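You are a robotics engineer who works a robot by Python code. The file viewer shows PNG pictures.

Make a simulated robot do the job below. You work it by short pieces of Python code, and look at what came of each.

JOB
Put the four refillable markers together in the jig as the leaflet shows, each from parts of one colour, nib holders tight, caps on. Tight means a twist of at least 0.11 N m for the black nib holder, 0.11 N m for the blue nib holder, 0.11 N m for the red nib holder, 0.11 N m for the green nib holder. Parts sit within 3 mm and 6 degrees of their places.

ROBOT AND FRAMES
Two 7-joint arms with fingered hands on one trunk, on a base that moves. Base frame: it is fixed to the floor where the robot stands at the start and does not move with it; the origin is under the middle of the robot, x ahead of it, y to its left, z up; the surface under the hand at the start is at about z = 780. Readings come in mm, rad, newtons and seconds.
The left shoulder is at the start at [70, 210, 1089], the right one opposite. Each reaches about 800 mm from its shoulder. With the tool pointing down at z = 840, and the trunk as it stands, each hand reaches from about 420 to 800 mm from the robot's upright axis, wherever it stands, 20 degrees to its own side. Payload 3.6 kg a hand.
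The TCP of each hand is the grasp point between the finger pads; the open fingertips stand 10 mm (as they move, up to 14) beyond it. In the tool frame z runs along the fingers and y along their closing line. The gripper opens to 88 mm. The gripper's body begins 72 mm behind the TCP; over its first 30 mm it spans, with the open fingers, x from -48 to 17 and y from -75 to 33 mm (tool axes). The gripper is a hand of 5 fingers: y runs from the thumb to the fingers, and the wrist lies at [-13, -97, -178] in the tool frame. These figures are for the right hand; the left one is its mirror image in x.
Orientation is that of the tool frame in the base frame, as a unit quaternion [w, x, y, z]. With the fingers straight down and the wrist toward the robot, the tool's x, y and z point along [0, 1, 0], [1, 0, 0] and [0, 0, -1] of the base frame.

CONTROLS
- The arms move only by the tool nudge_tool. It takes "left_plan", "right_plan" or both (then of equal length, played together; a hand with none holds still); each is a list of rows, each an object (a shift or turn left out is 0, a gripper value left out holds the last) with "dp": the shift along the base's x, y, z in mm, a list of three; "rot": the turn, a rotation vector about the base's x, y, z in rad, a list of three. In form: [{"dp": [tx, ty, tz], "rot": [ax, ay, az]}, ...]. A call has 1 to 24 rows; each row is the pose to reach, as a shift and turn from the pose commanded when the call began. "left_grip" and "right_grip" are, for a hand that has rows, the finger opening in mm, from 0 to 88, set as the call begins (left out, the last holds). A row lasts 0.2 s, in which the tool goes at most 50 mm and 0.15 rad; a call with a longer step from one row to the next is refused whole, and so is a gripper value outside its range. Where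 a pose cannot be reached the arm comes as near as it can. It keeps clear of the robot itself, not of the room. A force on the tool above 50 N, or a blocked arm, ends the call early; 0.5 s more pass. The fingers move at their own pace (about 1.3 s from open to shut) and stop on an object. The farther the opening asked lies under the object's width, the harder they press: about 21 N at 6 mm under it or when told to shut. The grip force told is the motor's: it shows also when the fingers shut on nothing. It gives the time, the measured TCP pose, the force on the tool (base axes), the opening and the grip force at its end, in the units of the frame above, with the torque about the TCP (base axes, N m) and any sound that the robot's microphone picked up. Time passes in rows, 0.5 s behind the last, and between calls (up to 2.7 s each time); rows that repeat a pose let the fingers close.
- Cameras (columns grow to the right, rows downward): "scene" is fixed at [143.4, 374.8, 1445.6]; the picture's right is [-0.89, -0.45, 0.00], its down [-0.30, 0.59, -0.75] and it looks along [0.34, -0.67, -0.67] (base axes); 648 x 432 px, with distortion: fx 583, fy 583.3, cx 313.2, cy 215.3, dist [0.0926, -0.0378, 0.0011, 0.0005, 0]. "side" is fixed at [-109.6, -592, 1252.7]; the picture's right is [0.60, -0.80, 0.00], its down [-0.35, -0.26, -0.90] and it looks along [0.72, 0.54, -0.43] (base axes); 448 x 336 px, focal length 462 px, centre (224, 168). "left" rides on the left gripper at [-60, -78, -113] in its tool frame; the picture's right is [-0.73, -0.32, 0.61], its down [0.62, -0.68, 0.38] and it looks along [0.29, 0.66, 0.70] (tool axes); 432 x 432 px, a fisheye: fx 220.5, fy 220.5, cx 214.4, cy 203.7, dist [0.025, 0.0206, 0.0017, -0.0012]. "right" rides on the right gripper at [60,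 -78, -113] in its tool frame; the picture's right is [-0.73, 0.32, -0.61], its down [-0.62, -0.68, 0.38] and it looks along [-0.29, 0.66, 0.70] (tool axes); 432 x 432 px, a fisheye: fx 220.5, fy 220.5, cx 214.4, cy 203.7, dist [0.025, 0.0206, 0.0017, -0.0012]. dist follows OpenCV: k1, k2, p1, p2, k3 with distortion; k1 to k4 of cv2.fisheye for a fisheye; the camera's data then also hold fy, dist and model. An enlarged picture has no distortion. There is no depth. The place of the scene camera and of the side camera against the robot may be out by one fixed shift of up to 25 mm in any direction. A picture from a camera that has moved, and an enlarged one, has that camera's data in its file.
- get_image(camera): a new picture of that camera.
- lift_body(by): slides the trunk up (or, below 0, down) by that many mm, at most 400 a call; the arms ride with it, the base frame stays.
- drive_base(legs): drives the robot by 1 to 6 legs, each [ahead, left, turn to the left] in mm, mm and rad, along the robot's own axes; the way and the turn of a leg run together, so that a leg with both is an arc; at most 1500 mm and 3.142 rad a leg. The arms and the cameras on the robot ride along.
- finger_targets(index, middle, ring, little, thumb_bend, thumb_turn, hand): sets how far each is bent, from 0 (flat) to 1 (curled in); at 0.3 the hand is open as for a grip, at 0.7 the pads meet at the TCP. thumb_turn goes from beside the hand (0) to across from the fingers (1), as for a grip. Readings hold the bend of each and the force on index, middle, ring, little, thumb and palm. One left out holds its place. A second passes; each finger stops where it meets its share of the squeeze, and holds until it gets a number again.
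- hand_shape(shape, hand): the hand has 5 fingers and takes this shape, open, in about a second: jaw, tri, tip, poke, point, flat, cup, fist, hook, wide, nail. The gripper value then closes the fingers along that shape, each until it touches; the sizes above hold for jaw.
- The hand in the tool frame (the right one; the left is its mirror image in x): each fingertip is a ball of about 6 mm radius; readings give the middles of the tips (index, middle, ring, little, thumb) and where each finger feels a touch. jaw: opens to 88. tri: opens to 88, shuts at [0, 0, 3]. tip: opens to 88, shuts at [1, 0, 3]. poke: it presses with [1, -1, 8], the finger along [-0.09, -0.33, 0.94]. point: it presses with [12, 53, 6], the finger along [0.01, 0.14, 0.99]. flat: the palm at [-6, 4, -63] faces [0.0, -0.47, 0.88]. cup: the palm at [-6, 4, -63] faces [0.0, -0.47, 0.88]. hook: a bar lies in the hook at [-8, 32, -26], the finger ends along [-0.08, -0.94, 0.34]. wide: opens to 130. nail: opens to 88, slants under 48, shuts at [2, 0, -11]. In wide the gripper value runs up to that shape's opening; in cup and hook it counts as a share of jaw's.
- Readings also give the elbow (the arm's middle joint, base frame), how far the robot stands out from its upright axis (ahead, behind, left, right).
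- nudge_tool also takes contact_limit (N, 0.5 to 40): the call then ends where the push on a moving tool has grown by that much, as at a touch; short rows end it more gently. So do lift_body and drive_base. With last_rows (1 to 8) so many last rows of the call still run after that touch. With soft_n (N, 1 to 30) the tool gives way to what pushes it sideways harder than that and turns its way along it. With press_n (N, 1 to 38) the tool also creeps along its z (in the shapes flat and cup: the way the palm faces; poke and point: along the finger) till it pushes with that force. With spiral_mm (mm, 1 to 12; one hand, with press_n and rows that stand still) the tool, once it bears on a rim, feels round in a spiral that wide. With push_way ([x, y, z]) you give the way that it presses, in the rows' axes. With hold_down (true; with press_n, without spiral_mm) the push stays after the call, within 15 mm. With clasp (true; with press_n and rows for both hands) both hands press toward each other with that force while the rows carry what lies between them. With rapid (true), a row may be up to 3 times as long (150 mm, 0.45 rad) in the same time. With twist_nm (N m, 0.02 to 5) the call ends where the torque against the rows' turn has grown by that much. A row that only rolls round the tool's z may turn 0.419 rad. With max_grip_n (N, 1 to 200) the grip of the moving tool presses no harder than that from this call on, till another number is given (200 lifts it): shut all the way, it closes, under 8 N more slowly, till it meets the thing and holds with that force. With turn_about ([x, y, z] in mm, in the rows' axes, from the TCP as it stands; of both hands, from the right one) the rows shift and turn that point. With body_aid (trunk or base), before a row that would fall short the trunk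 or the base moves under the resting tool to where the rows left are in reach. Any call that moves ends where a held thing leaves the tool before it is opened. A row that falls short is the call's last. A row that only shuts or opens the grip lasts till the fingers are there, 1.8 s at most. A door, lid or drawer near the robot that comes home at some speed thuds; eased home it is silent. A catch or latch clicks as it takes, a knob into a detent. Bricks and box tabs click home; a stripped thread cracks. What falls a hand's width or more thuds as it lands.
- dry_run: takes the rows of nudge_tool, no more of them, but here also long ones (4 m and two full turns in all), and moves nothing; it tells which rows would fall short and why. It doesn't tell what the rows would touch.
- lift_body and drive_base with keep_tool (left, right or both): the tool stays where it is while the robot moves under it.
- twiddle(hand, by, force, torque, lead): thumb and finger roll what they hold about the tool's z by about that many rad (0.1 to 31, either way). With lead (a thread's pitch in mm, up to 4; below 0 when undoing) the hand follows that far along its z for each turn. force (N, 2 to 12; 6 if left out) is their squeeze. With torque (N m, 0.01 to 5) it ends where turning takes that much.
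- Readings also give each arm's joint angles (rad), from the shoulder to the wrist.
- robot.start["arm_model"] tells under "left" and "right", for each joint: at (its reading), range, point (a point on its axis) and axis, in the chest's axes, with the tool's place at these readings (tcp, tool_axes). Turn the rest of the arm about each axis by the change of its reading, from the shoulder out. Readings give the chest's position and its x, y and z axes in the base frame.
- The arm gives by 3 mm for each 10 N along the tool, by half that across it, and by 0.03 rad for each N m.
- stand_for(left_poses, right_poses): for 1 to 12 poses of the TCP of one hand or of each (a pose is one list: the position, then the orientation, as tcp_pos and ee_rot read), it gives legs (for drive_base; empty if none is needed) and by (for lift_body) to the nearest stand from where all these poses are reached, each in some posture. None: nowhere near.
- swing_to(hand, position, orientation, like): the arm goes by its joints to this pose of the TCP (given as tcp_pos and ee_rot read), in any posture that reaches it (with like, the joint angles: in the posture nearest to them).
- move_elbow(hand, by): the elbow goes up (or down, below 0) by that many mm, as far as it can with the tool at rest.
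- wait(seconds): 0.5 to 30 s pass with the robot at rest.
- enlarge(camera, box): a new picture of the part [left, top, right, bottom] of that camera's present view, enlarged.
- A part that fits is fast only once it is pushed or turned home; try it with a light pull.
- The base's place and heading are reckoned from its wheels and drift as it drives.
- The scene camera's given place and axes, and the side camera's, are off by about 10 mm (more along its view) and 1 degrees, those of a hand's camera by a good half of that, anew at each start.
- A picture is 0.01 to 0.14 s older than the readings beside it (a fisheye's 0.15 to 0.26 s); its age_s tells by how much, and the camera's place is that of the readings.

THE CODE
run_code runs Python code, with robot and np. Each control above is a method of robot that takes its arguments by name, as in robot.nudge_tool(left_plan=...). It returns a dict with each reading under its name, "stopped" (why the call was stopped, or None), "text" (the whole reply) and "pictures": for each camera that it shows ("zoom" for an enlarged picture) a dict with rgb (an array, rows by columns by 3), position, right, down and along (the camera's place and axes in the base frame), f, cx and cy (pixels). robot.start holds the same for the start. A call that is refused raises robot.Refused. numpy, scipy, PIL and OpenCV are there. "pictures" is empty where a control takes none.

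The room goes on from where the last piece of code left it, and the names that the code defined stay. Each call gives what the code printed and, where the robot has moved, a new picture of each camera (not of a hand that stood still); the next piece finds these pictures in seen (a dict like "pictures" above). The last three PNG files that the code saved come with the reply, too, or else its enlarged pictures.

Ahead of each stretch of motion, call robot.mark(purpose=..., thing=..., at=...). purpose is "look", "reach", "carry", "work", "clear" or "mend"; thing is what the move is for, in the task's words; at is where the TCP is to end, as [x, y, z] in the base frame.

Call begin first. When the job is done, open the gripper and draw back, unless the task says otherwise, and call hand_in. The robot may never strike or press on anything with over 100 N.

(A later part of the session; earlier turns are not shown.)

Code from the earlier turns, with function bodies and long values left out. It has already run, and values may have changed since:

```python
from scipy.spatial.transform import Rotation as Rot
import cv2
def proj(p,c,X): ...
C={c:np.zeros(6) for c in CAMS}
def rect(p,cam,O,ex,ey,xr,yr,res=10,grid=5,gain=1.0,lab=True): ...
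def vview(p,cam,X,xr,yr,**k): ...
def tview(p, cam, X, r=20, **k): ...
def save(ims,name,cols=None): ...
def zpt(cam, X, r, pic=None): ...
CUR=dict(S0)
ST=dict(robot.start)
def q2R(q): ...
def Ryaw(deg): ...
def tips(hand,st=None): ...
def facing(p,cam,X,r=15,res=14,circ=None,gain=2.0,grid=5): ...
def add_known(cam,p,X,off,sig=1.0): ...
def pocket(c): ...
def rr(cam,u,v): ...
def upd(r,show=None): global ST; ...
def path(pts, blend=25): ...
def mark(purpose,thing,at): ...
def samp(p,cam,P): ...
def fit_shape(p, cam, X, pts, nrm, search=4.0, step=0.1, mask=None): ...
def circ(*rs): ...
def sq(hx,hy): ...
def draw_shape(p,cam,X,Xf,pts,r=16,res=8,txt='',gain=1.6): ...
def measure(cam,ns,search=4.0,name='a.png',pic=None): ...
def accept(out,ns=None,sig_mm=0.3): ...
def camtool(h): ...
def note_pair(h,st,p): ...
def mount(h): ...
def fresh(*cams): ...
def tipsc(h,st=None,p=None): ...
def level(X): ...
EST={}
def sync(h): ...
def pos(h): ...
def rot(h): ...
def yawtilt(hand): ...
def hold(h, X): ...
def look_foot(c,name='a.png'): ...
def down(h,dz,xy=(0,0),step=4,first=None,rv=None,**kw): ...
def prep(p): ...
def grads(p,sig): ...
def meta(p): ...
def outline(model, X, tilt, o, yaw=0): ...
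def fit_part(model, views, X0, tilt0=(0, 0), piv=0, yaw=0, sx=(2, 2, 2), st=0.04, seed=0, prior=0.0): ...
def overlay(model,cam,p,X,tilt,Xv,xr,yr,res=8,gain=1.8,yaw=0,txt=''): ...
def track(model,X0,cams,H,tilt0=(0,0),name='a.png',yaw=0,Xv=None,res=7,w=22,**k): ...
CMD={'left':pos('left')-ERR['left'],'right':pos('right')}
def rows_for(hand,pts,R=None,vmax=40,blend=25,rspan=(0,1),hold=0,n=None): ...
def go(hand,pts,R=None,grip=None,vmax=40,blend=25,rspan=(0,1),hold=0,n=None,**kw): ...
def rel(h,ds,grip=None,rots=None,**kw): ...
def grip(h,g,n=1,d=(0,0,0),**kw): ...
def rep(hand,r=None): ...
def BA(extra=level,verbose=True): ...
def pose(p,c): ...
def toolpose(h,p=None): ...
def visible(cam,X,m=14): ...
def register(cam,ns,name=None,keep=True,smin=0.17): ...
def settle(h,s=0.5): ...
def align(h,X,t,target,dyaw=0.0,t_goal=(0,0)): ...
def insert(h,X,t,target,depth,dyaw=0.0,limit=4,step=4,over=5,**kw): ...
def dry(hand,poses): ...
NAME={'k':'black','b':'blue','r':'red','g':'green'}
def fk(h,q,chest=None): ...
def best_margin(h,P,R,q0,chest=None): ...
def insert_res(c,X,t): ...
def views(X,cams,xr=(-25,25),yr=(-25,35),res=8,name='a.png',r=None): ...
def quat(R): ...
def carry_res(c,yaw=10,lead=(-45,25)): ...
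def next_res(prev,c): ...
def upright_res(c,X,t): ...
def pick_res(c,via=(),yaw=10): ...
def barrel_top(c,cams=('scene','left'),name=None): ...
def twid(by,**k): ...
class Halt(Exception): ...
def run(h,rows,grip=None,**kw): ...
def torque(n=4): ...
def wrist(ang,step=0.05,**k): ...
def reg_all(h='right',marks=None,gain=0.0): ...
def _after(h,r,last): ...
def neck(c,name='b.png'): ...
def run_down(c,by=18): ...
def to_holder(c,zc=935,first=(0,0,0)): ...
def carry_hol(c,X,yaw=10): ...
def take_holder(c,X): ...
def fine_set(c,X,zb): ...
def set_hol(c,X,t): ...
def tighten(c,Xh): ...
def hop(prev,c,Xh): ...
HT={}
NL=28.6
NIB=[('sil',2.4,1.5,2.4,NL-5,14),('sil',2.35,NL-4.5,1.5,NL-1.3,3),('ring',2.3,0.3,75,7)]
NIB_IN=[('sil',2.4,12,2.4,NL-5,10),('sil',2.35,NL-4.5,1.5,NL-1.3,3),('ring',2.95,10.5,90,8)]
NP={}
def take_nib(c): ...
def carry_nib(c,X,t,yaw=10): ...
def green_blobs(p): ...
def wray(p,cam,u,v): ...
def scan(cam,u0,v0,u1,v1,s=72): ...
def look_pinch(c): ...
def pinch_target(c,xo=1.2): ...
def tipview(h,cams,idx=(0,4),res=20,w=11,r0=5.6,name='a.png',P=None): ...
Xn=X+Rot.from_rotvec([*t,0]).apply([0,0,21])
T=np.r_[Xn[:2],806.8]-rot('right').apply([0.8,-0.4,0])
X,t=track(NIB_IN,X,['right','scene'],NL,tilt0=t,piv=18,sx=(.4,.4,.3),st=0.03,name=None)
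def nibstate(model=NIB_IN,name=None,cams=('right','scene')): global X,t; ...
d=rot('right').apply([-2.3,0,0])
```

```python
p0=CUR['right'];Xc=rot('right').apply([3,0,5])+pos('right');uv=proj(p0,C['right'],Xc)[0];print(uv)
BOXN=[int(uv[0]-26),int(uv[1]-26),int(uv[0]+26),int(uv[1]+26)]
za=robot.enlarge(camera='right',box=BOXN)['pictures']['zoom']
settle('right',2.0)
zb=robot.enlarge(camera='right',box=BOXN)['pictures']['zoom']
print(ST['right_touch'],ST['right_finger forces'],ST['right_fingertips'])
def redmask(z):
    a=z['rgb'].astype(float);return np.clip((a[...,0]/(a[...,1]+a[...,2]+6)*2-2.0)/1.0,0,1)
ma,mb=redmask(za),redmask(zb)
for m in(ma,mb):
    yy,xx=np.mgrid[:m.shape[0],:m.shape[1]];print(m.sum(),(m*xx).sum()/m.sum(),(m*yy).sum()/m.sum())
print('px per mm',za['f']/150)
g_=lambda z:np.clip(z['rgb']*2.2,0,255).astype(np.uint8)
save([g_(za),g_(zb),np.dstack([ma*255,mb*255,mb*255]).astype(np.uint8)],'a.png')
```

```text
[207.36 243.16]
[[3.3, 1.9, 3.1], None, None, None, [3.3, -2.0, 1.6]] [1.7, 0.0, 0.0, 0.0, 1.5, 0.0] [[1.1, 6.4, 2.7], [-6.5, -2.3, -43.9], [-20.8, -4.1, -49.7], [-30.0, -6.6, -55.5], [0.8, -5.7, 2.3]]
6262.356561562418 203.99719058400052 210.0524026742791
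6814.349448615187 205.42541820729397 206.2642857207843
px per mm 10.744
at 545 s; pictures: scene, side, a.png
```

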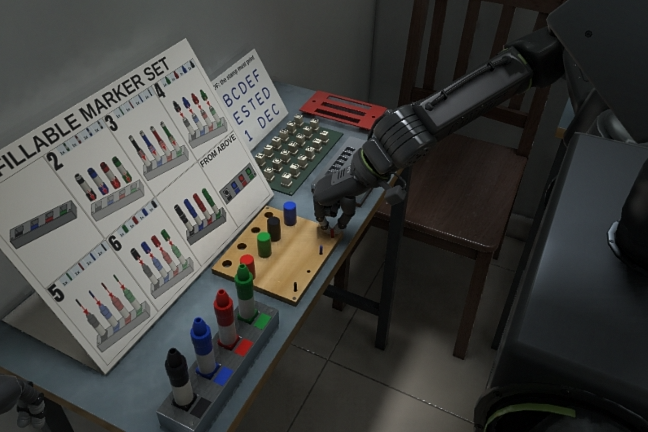

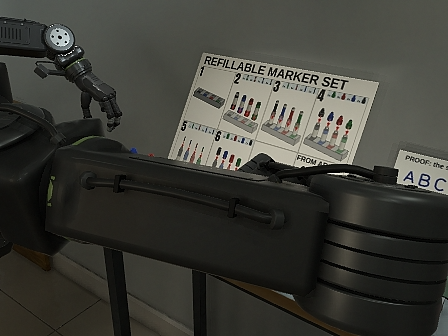

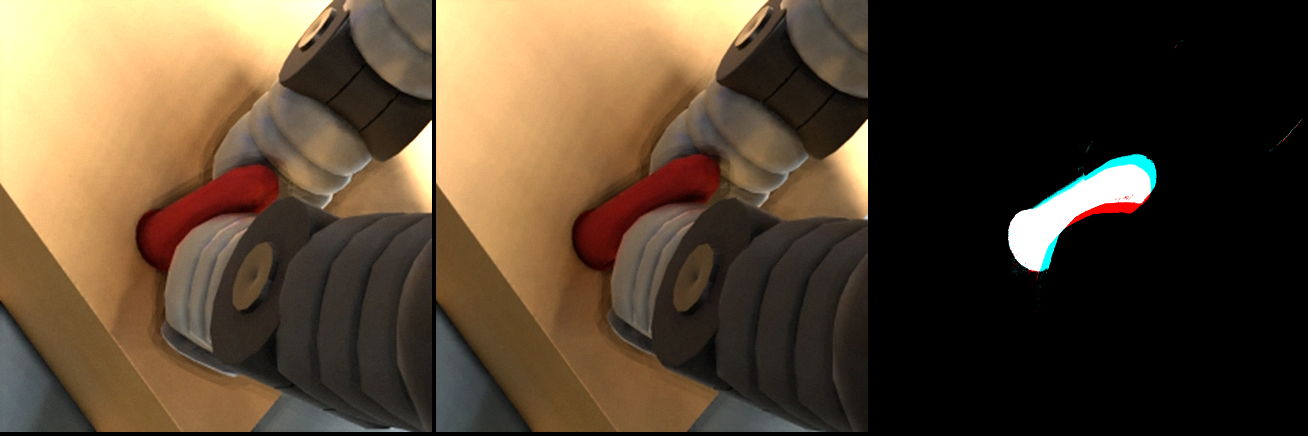

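```python
print(NIB,NIB_IN)
rel('right',[[0,0,0]],grip=14)
settle('right');reg_all(gain=0.3)
X,t=track(NIB_IN,NP['r']-[0,0,21.3],['right','scene'],NL,piv=18,sx=(.6,.6,.3),st=0.04,name='b.png',w=18,res=12)
print('nib in tool',hold('right',X+Rot.from_rotvec([*t,0]).apply([0,0,21])),ST['right_fingertips'])
```

```text
[('sil', 2.4, 1.5, 2.4, 23.6, 14), ('sil', 2.35, 24.1, 1.5, 27.3, 3), ('ring', 2.3, 0.3, 75, 7)] [('sil', 2.4, 12, 2.4, 23.6, 10), ('sil', 2.35, 24.1, 1.5, 27.3, 3), ('ring', 2.95, 10.5, 90, 8)]
[547.1] right pos [ 421.42 -257.27  807.33] ypr [19.97 -0.02  0.19] F [1.0, -0.5, -0.7] T [0.02, -0.01, 0.01] gap 13.5 grip 0.0 ff [0.1, 0.0, 0.0, 0.0, 0.0, 0.0] |  
    err [-0.32 -0.45  0.03]
reg left [ 1.15  0.63 -0.54] [0.02 0.06 0.01] {'lab_k': 0.3, 'lab_b': 0.1, 'lab_r': 0.0, 'lab_g': 0.3}
reg right [-0.94  0.3  -0.54] [-0.   -0.02  0.01] {'hle_r': 0.1, 'nbh_g': 0.2}
   true [ 421.46 -257.24  807.26] true-cmd [ 0.18 -0.15  0.07]
base [ 419.87 -254.55  782.14] top [ 419.55 -254.84  810.73] tilt deg [ 0.59 -0.64] score 0.62
nib in tool [ 2.94 -0.88  4.14] [[-0.2, 12.4, 3.7], [-7.3, -2.5, -40.0], [-21.8, -5.0, -47.3], [-30.7, -7.4, -52.2], [-0.5, -14.3, 2.9]]
at 548 s; pictures: scene, right, side, b.png
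```

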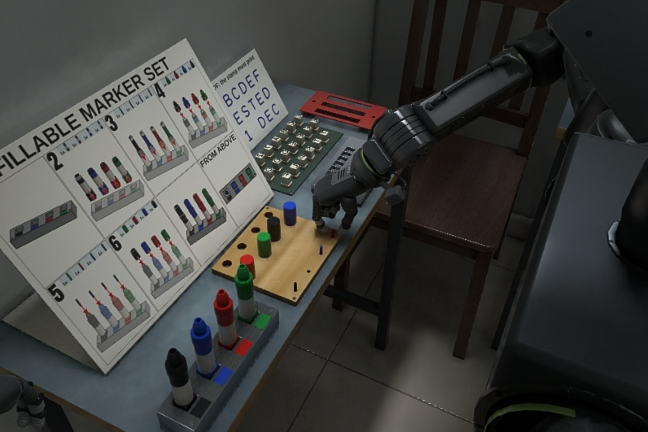

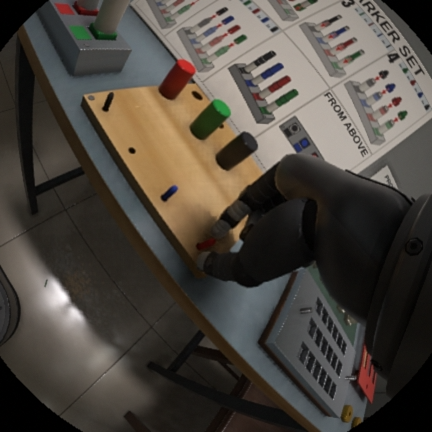

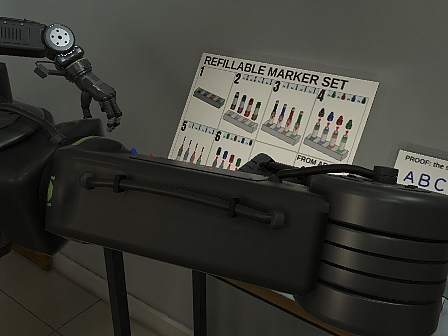

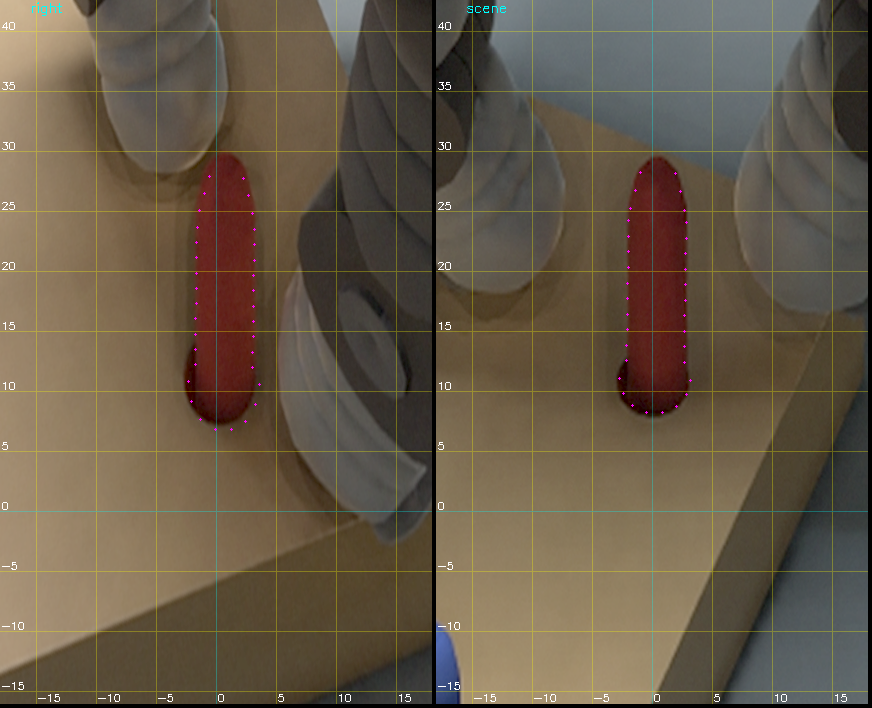

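```python
def fit_tip(h,cams,P0,inward,R0=6.0):
    # fit a ball to the lower/inner silhouette of a fingertip
    V=[(c,zpt(c,P0,14)) for c in cams];best=[]
    g1=np.arange(-1.8,1.81,0.15);D=np.array(np.meshgrid(g1,g1,g1,indexing='ij')).reshape(3,-1).T
    sc=np.zeros(len(D))
    for c,p in V:
        o,_=pose(p,C[c]);n=(P0-o)/np.linalg.norm(P0-o);ex=np.cross(n,[0,0,1.]);ex/=np.linalg.norm(ex);ey=np.cross(ex,n)
        a=np.radians(np.arange(0,360,6));U=np.cos(a)[:,None]*ex+np.sin(a)[:,None]*ey
        U=U[U@inward>0.12]
        uv=proj(p,C[c],P0+R0*U);nr=proj(p,C[c],P0+(R0+.1)*U)-uv;s_=np.linalg.norm(nr,axis=1,keepdims=True);nr/=s_
        G=grads(p,max(0.7,2.0*s_.mean()))
        W=proj(p,C[c],(P0+R0*U)[None].repeat(len(D),0).reshape(-1,3)+D.repeat(len(U),0)).reshape(len(D),-1,2).astype(np.float32)
        gx=cv2.remap(np.ascontiguousarray(G[...,:3]),W[...,0].copy(),W[...,1].copy(),1);gy=cv2.remap(np.ascontiguousarray(G[...,3:]),W[...,0].copy(),W[...,1].copy(),1)
        e=np.linalg.norm(gx*nr[None,:,0:1]+gy*nr[None,:,1:2],axis=2);sc+=(e/(e+0.04)).mean(1)
    i=np.argmax(sc);return P0+D[i],sc[i]/len(V)
Rr_,pr_=rot('right'),pos('right');out=[]
for q,inw in(([0,12.6,3.3],[0,-0.8,0.6]),([0,-14,2.7],[0,0.95,0.3])):
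    P_,s_=fit_tip('right',['right','scene'],Rr_.apply(q)+pr_,Rr_.apply(inw));print(hold('right',P_),s_);out.append(P_)
tipview('right',['right','scene'],P=out,r0=6.0)
```

```text
[-0.01 13.07  3.15] 0.5187331005411784
[ -0.5  -13.06   3.  ] 0.41887697689901515
at 548 s; pictures: a.png
```

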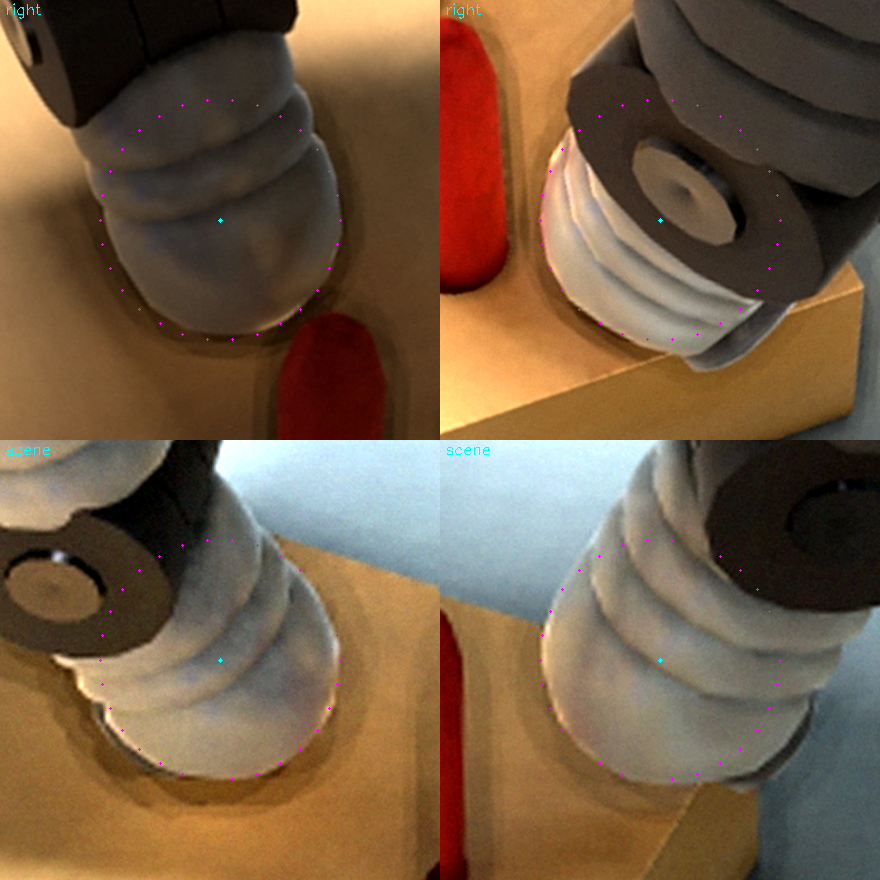

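```python
def nib_in_tool(X,t,h=21): return hold('right',X+Rot.from_rotvec([*t,0]).apply([0,0,h]))
def centre_on(X,t,goal=(0.2,-0.1),tol=0.35,c='r'):
    for i in range(2):
        q=nib_in_tool(X,t);d=rot('right').apply([q[0]-goal[0],q[1]-goal[1],0]);d[2]=np.clip(806.8-pos('right')[2],-3,3)
        if abs(q[0]-goal[0])<tol and abs(q[1]-goal[1])<2*tol and abs(d[2])<1: break
        rel('right',[d*0.95]);settle('right');reg_all(gain=0.3)
        X,t=track(NIB_IN,X,['right','scene'],NL,tilt0=t,piv=18,sx=(.4,.4,.3),st=0.02,name=None);print('nib in tool',nib_in_tool(X,t))
    return X,t
mark('reach','red nib',np.r_[NP['r'][:2],806.8])
X,t=centre_on(X,t)
q=nib_in_tool(X,t)
if abs(q[0]-0.2)<0.45 and abs(q[1])<0.9:
    r=grip('right',0,max_grip_n=1.5);print(ST['right_touch'])
    settle('right');nibstate(name='a.png')
```

```text
[548.3] right pos [ 419.66 -256.01  805.77] ypr [19.95 -0.05  0.13] F [0.3, -0.4, 0.6] T [0.01, 0.01, 0.02] gap 13.5 grip 0.0 ff [0.1, 0.0, 0.0, 0.0, 0.0, 0.0] |  
    err [ 0.38 -0.77 -0.43]
reg left [ 1.02  0.5  -0.49] [0.03 0.07 0.02] {'lab_k': 0.3, 'lab_b': 0.1, 'lab_r': 0.0, 'lab_g': 0.2}
reg right [ 0.29 -0.94 -0.29] [ 0.06 -0.    0.13] {'lab_g': 0.1, 'hle_r': 0.0, 'nbh_g': 0.1}
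   true [ 420.1  -255.32  806.74] true-cmd [ 0.34 -0.38 -0.03]
base [ 419.5  -254.12  782.39] top [ 419.56 -254.66  810.99] tilt deg [1.07 0.12] score 0.64
nib in tool [ 0.93 -0.26  3.35]
[549.2] right pos [ 419.41 -255.93  805.53] ypr [19.94 -0.07  0.12] F [0.3, -0.4, -0.2] T [0.02, -0.02, 0.02] gap 13.5 grip 0.0 ff [0.0, 0.0, 0.0, 0.0, 0.0, 0.1] |  
    err [ 0.43 -1.21 -0.71]
reg left [ 1.17  0.54 -0.55] [0.02 0.06 0.  ] {'lab_k': 0.3, 'lab_b': 0.1, 'lab_r': 0.0, 'lab_g': 0.3}
reg right [ 0.33 -0.79 -0.44] [ 0.06 -0.01  0.13] {'lab_g': 0.1, 'hle_r': 0.0, 'nbh_g': 0.1}
   true [ 419.54 -255.03  806.2 ] true-cmd [ 0.06 -0.58 -0.62]
base [ 419.7  -254.39  782.2 ] top [ 419.57 -254.74  810.8 ] tilt deg [ 0.71 -0.26] score 0.63
nib in tool [0.33 0.18 3.  ]
[550.9] right pos [ 419.53 -255.6   805.54] ypr [19.95 -0.07  0.13] F [0.7, 0.4, -0.4] T [0.0, 0.0, 0.0] gap 0.3 grip 1.3 ff [2.5, 0.1, 0.1, 0.1, 1.8, 0.1] |  
    err [ 0.52 -0.73 -0.52]
    tips [[0.8, 6.3, 4.3], [-6.0, -2.1, -41.2], [-20.2, -4.6, -48.1], [-31.6, -6.4, -53.0], [0.0, -9.3, 3.4]]
[[1.4, 1.4, 4.4], None, None, None, [0.0, -2.8, 3.5]]
reg left [ 1.2   0.5  -0.54] [0.02 0.06 0.01] {'lab_k': 0.3, 'lab_b': 0.1, 'lab_r': 0.1, 'lab_g': 0.3}
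reg right [ 0.4  -0.8  -0.42] [ 0.08 -0.01  0.12] {'lab_g': 0.1, 'hle_r': 0.0, 'nbh_g': 0.1}
   true [ 419.77 -254.93  806.38] true-cmd [ 0.27 -0.3  -0.26]
base [ 419.69 -254.15  782.22] top [ 418.5  -255.2   810.77] tilt deg [ 2.11 -2.38] score 0.42
  nib@21 in tool [ 0.32 -0.91  3.19] tips [0.8, 6.3, 4.3] [0.0, -9.3, 3.4] touch [[1.3, 2.0, 3.9], None, None, None, [0.0, -2.9, 3.6]] ff [2.6, 0.1, 0.1, 0.1, 1.8, 0.0]
at 551 s; pictures: scene, right, side, a.png
```

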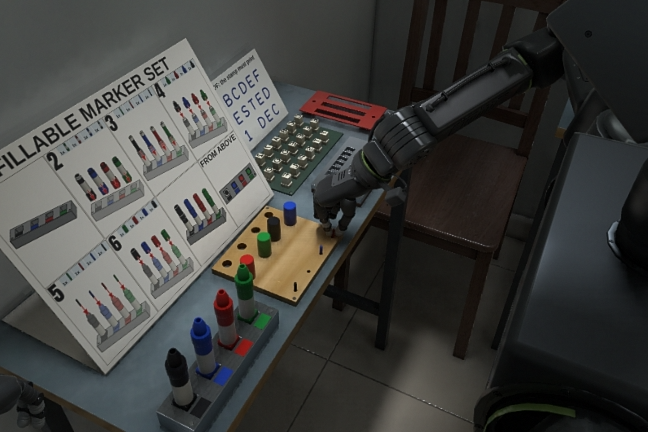

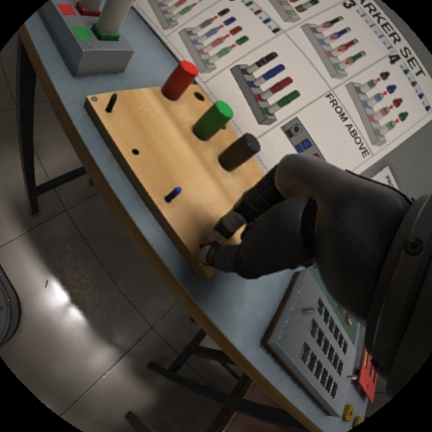

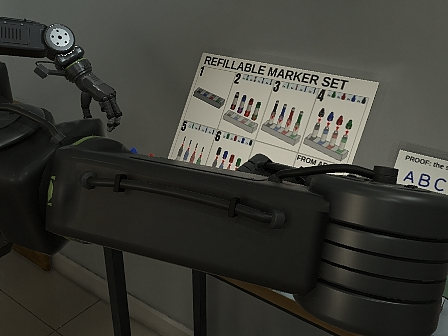

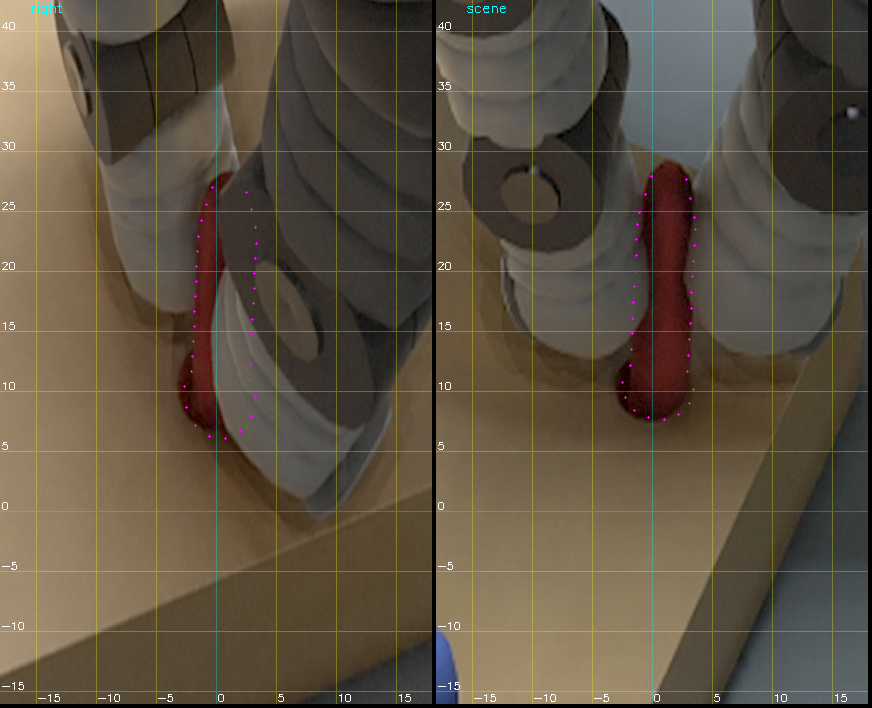

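```python
def carry_nib(c,X,t,yaw=None,gap=3.5,zc=947):
    tgt=HT[c]+[0,0,gap]
    Q=Rot.from_euler('z',0 if yaw is None else yaw-yawtilt('right')[0],degrees=True)
    rv,d=align('right',X,t,tgt,dyaw=0 if yaw is None else yaw-yawtilt('right')[0]);Rt=Rot.from_rotvec(rv)*rot('right');T=pos('right')+d
    p0=CMD['right']
    mark('carry',NAME[c]+' nib',T-[0,0,gap+15])
    go('right',[[p0[0],p0[1],zc],[T[0],T[1],zc],T],Rt,blend=[70,10],rspan=(0.15,0.85),vmax=42)
    settle('right');reg_all();rep('right');print(ST['right_fingertips'],ST['right_touch'])
    F=tgt+pos('right')-T
    X,t=track(NIB,F,['right','scene','left'],NL,piv=21,sx=(.6,.6,.6),st=0.05,name=None)
    X,t=track(NIB,X,['right','scene','left'],NL,tilt0=t,piv=15,sx=(.3,.3,.4),st=0.02,w=16,res=13,Xv=tgt);print('holder',HT[c],'nib@21',nib_in_tool(X,t))
    return X,t
Xn=X+Rot.from_rotvec([*t,0]).apply([0,0,21])
X,t=carry_nib('r',Xn-[0,0,21],np.zeros(2))
```

```text
[555.0] right pos [448.42   6.5  935.09] ypr [19.98 -0.06  0.  ] F [-0.5, 0.1, 1.0] T [-0.06, 0.0, 0.02] gap 0.3 grip 1.8 ff [1.8, 0.0, 0.1, 0.0, 1.9, 0.0] |  
    err [-2.61  0.55 -1.4 ]
reg left [ 0.38  0.16 -0.22] [ 0.    0.03 -0.  ] {'lab_k': 0.1, 'lab_b': 0.1, 'lab_r': 0.1, 'lab_g': 0.2}
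reg right [-0.25 -1.27 -0.55] [0.03 0.   0.12] {'lab_k': 0.2, 'lab_b': 0.0, 'lab_r': 0.1, 'lab_g': 0.1, 'hle_r': 0.1, 'hle_k': 0.1, 'hle_g': 0.1, 'hle_b': 0.1, 'nbh_g': 0.2}
   true [448.8    8.14 935.26] true-cmd [-1.57  1.74 -1.44]
[555.5] right pos [448.8    8.14 935.26] ypr [19.91 -0.07  0.12] F [-0.2, -1.5, -0.3] T [0.01, -0.01, 0.0] gap 0.3 grip 1.9 ff [1.8, 0.1, 0.0, 0.0, 1.8, 0.0] |  
[[0.8, 6.3, 4.3], [-7.7, -3.4, -42.2], [-20.2, -4.6, -48.1], [-31.6, -6.4, -53.0], [0.0, -9.3, 3.4]] [[1.1, 1.5, 4.4], None, None, None, [0.1, -3.8, 2.9]]
base [445.68   7.18 911.15] top [447.4    8.58 939.66] tilt deg [-2.8   3.45] score 0.50
base [445.86   7.07 911.04] top [447.04   8.71 939.57] tilt deg [-3.3   2.37] score 0.49
holder [449.41   6.41 909.  ] nib@21 [ 0.83 -1.91  3.27]
at 556 s; pictures: scene, right, side, a.png
```

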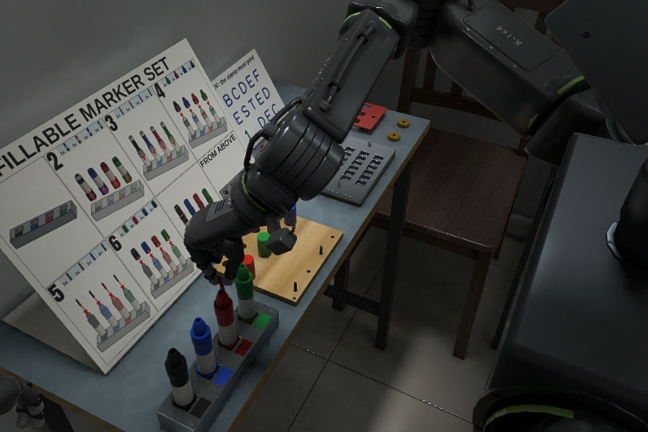

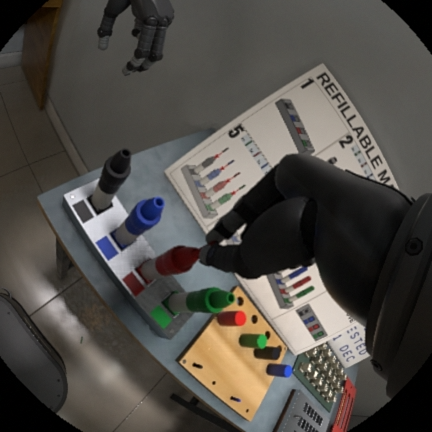

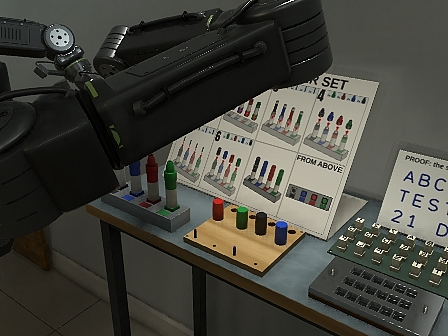

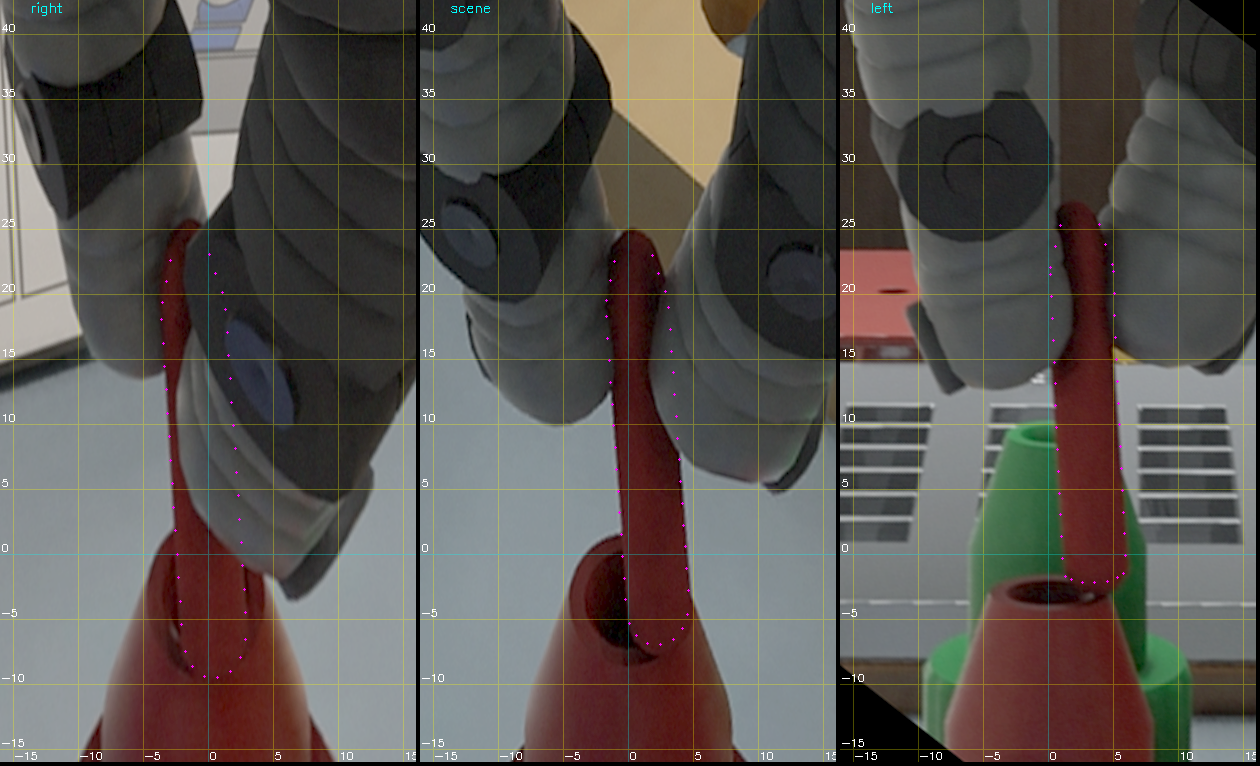

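```python
def fix_nib(c,X,t,gap=1.5,k=0.7,name='a.png'):
    tgt=HT[c]+[0,0,gap];rv,d=align('right',X,t,tgt);T=pos('right')+d;dc=d+k*(pos('right')-CMD['right'])
    rel('right',[dc*0.6,dc],rots=[rv*0.6,rv])
    settle('right');reg_all()
    F=tgt+pos('right')-T
    X,t=track(NIB,F,['right','scene','left'],NL,piv=15,sx=(.35,.35,.4),st=0.02,w=16,res=13,Xv=tgt,name=name)
    print('off',X-HT[c],'nib@21',nib_in_tool(X,t),ST['right_touch'],ST['right_finger forces'])
    return X,t
X,t=fix_nib('r',X,t)
```

```text
[556.5] right pos [450.63   7.27 934.52] ypr [20.02 -2.34  3.4 ] F [0.2, 0.0, -0.4] T [-0.01, -0.02, -0.01] gap 0.3 grip 1.7 ff [1.8, 0.0, 0.0, 0.0, 1.8, 0.1] |  
    err [-1.1   1.72 -1.07]
reg left [ 0.46  0.26 -0.26] [0.01 0.03 0.  ] {'lab_k': 0.1, 'lab_b': 0.2, 'lab_r': 0.1, 'lab_g': 0.2}
reg right [-0.02 -0.66 -0.57] [0.01 0.01 0.08] {'lab_k': 0.2, 'lab_b': 0.1, 'lab_r': 0.1, 'lab_g': 0.1, 'hle_r': 0.1, 'hle_k': 0.0, 'hle_g': 0.0, 'nbh_g': 0.1}
   true [450.46   7.92 935.55] true-cmd [-1.35  2.35  0.28]
base [448.74   8.15 910.65] top [448.36   8.43 939.25] tilt deg [-0.56 -0.77] score 0.54
off [-0.67  1.74  1.65] nib@21 [ 0.93 -1.97  3.83] [[0.5, 1.4, 4.0], None, None, None, [-0.4, -3.0, 3.2]] [1.8, 0.0, 0.1, 0.0, 1.9, 0.0]
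at 557 s; pictures: scene, right, side, a.png
```

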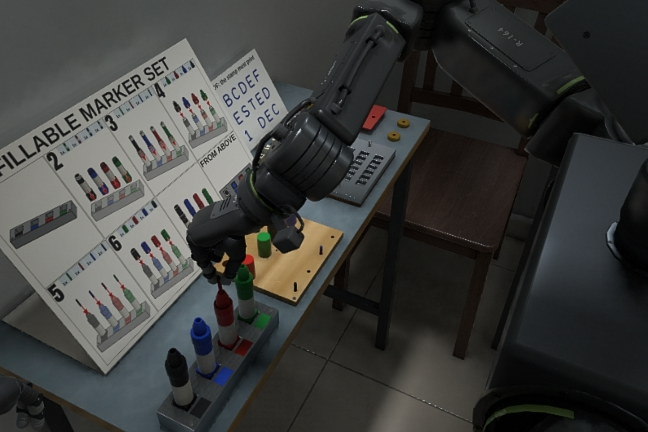

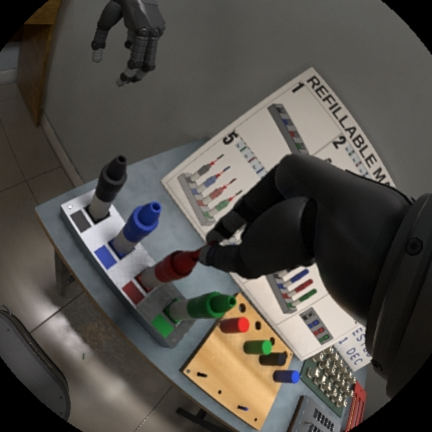

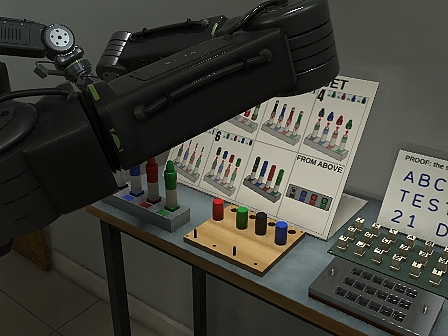

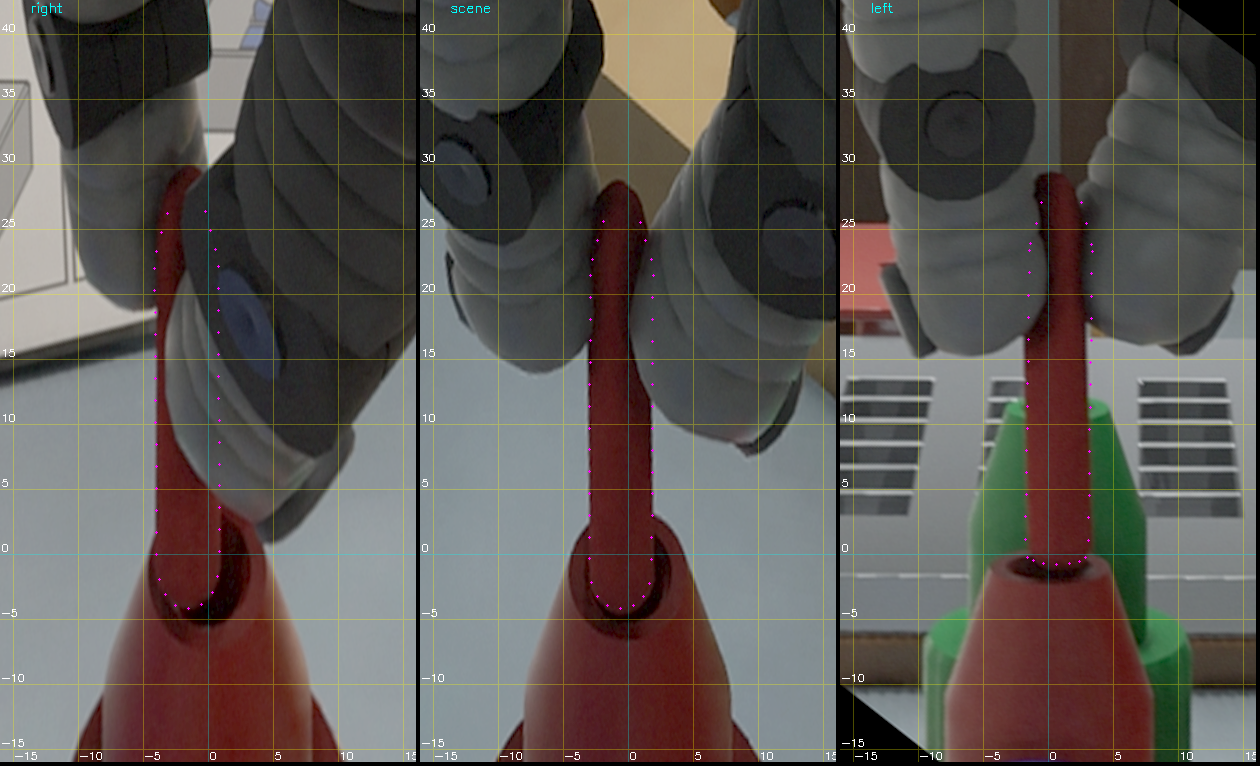

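```python
HT['r']=np.array([449.4,6.8,909.])
def nudge_nib(c,X,t,gap=1.0,name='a.png'):
    d=HT[c]+[0,0,gap]-X;p0=pos('right');rel('right',[d]);settle('right');reg_all()
    X,t=track(NIB,X+pos('right')-p0,['right','scene','left'],NL,tilt0=t,piv=15,sx=(.3,.3,.3),st=0.015,w=16,res=13,Xv=HT[c],name=name)
    print('off',X-HT[c],'nib@21',nib_in_tool(X,t),ST['right_touch'],ST['right_finger forces']);return X,t
def sink_nib(c,X,t,depth=15.5):
    off=HT[c]-X;dz=off[2]-depth
    mark('work',NAME[c]+' nib',pos('right')+[0,0,dz])
    zs=np.r_[-1,-2.5,-4.5,np.arange(-7.5,dz,-3.0),dz]
    r=rel('right',[[off[0]*0.7,off[1]*0.7,z] for z in zs],contact_limit=1.5)
    settle('right');reg_all();rep('right');print(ST['right_touch'])
    views(HT[c],['right','scene','left'],xr=(-16,16),yr=(-16,36),res=13,name='b.png')
X,t=nudge_nib('r',X,t)
if np.linalg.norm((X-HT['r'])[:2])<0.65: sink_nib('r',X,t)
```

```text
[557.6] right pos [451.94   5.83 933.12] ypr [20.   -2.35  3.44] F [-0.7, -0.4, -0.3] T [0.03, -0.05, -0.02] gap 0.3 grip 1.9 ff [1.8, 0.0, 0.1, 0.0, 1.9, 0.1] |  
    err [-0.56  1.75 -0.91]
reg left [ 0.45  0.13 -0.24] [-0.    0.03 -0.01] {'lab_k': 0.1, 'lab_b': 0.0, 'lab_r': 0.1, 'lab_g': 0.1}
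reg right [ 0.31 -0.94 -1.34] [0.01 0.09 0.01] {'lab_k': 0.1, 'lab_b': 0.1, 'lab_r': 0.1, 'lab_g': 0.1, 'hle_r': 0.1, 'hle_k': 0.1, 'hle_g': 0.0, 'nbh_g': 0.1}
   true [451.7    6.27 934.75] true-cmd [-0.78  2.06  0.12]
base [449.62   6.68 910.78] top [450.04   6.47 939.38] tilt deg [0.41 0.83] score 0.53
off [ 0.22 -0.12  1.78] nib@21 [ 0.72 -1.76  2.9 ] [[1.6, 1.1, 4.0], None, None, None, [-0.2, -3.6, 3.3]] [1.8, 0.1, 0.0, 0.0, 1.8, 0.0]
[560.1] right pos [450.91   5.77 916.3 ] ypr [20.05 -2.37  3.37] F [0.4, 0.2, 0.2] T [0.02, 0.01, 0.0] gap 0.3 grip 1.6 ff [1.8, 0.0, 0.0, 0.1, 1.8, 0.0] |  
    err [-1.52  1.09 -0.34]
reg left [ 0.41  0.13 -0.22] [ 0.    0.03 -0.  ] {'lab_k': 0.1, 'lab_b': 0.0, 'lab_r': 0.1, 'lab_g': 0.1}
reg right [ 0.9  -0.79 -0.54] [-0.    0.09  0.11] {'lab_k': 0.2, 'lab_b': 0.1, 'lab_r': 0.1, 'lab_g': 0.1, 'hle_r': 0.1, 'hle_k': 0.1, 'hle_g': 0.1, 'nbh_g': 0.1}
   true [451.43   5.71 917.79] true-cmd [-0.89  1.41  0.45]
[560.6] right pos [451.43   5.71 917.79] ypr [19.95 -2.46  3.39] F [-0.8, -0.7, 0.0] T [0.03, 0.01, 0.0] gap 0.3 grip 1.8 ff [1.8, 0.1, 0.0, 0.0, 1.8, 0.0] |  
[[1.1, 0.6, 3.7], None, None, None, [0.4, -2.8, 3.1]]
at 561 s; pictures: scene, right, side, a.png, b.png
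```

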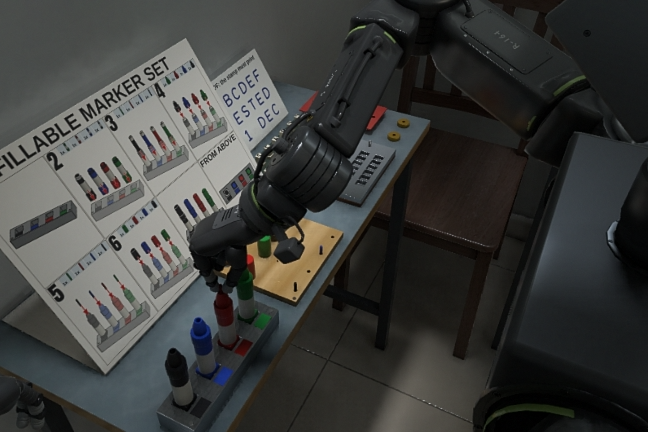

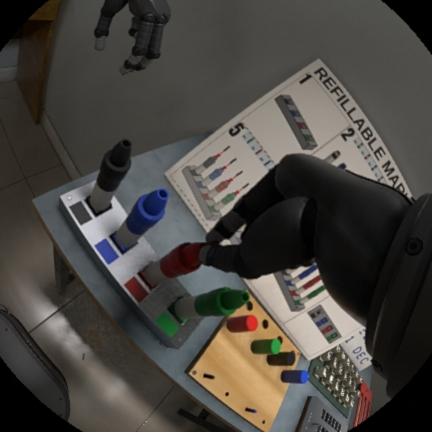

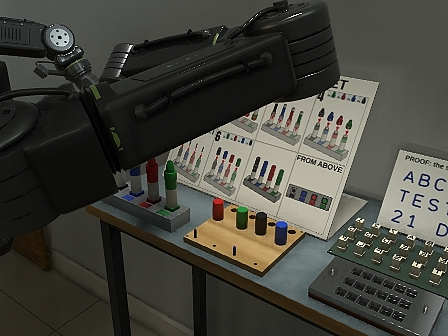

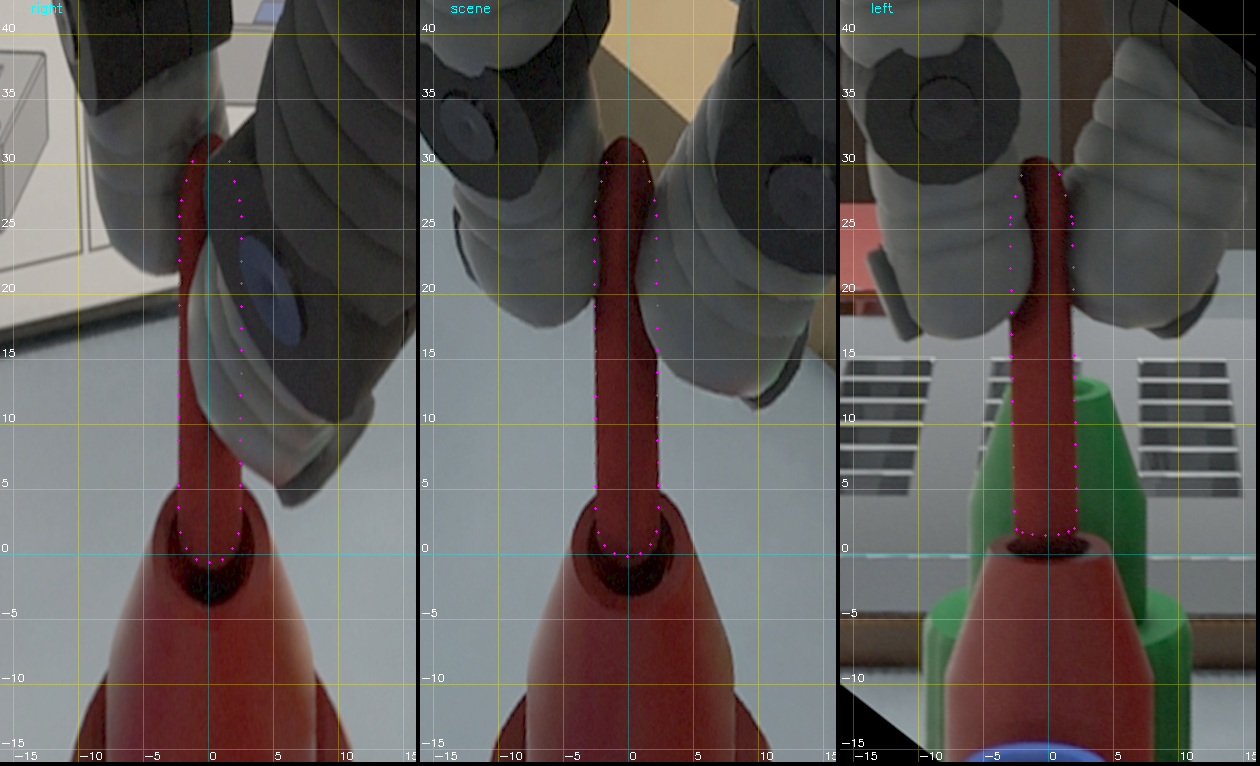

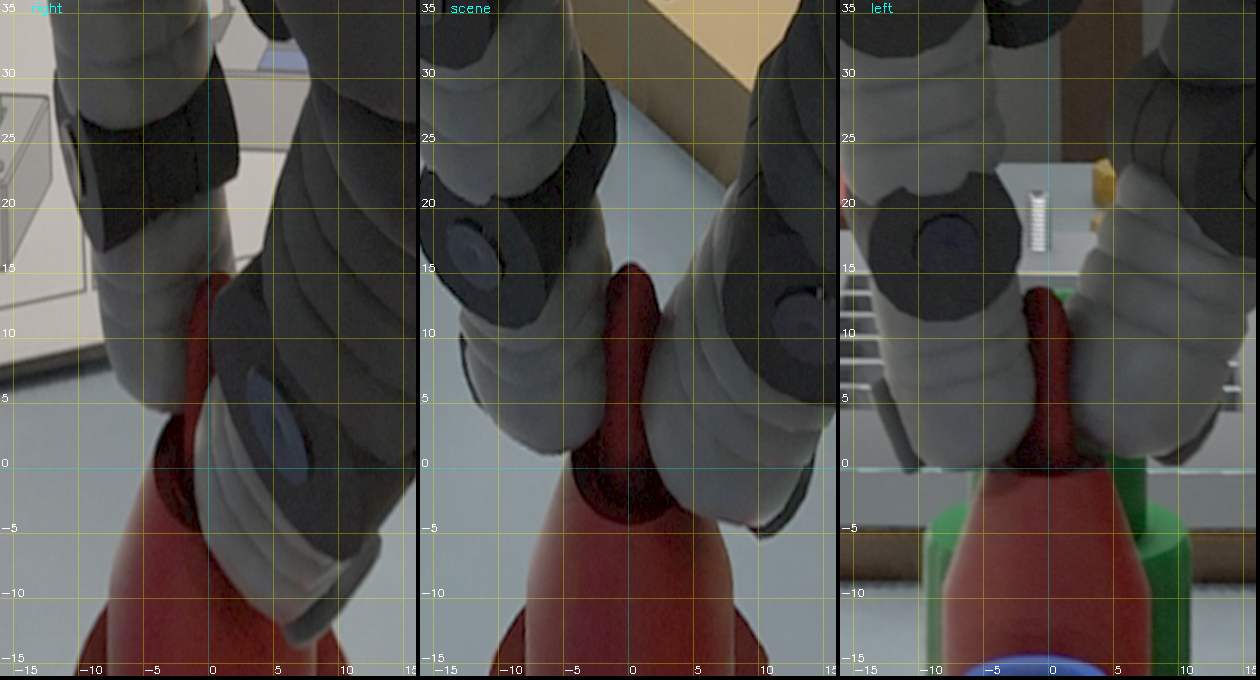

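```python
mark('clear','red nib',pos('right'))
grip('right',16,max_grip_n=4)
settle('right');reg_all(gain=0.3)
views(HT['r'],['right','scene','left'],xr=(-16,16),yr=(-16,26),res=13,name='b.png')
```

```text
[561.9] right pos [451.43   5.7  917.81] ypr [19.96 -2.46  3.39] F [0.4, 0.0, 0.6] T [0.0, -0.02, -0.01] gap 16.1 grip 0.1 ff [0.0, 0.1, 0.0, 0.0, 0.0, 0.0] |  
    err [-1.26  1.05  0.51]
    tips [[-0.1, 14.4, 3.6], [-7.6, -3.2, -40.3], [-21.3, -5.6, -46.7], [-31.5, -7.1, -52.1], [0.4, -14.4, 2.5]]
reg left [ 0.39  0.15 -0.25] [0.01 0.03 0.  ] {'lab_k': 0.1, 'lab_b': 0.1, 'lab_r': 0.1, 'lab_g': 0.1}
reg right [ 0.97 -0.9  -0.53] [-0.01  0.1   0.11] {'lab_k': 0.2, 'lab_b': 0.1, 'lab_r': 0.1, 'lab_g': 0.1, 'hle_r': 0.1, 'hle_k': 0.1, 'hle_g': 0.0, 'nbh_g': 0.1}
   true [451.43   5.73 917.92] true-cmd [-0.89  1.43  0.58]
at 562 s; pictures: scene, right, side, b.png
```

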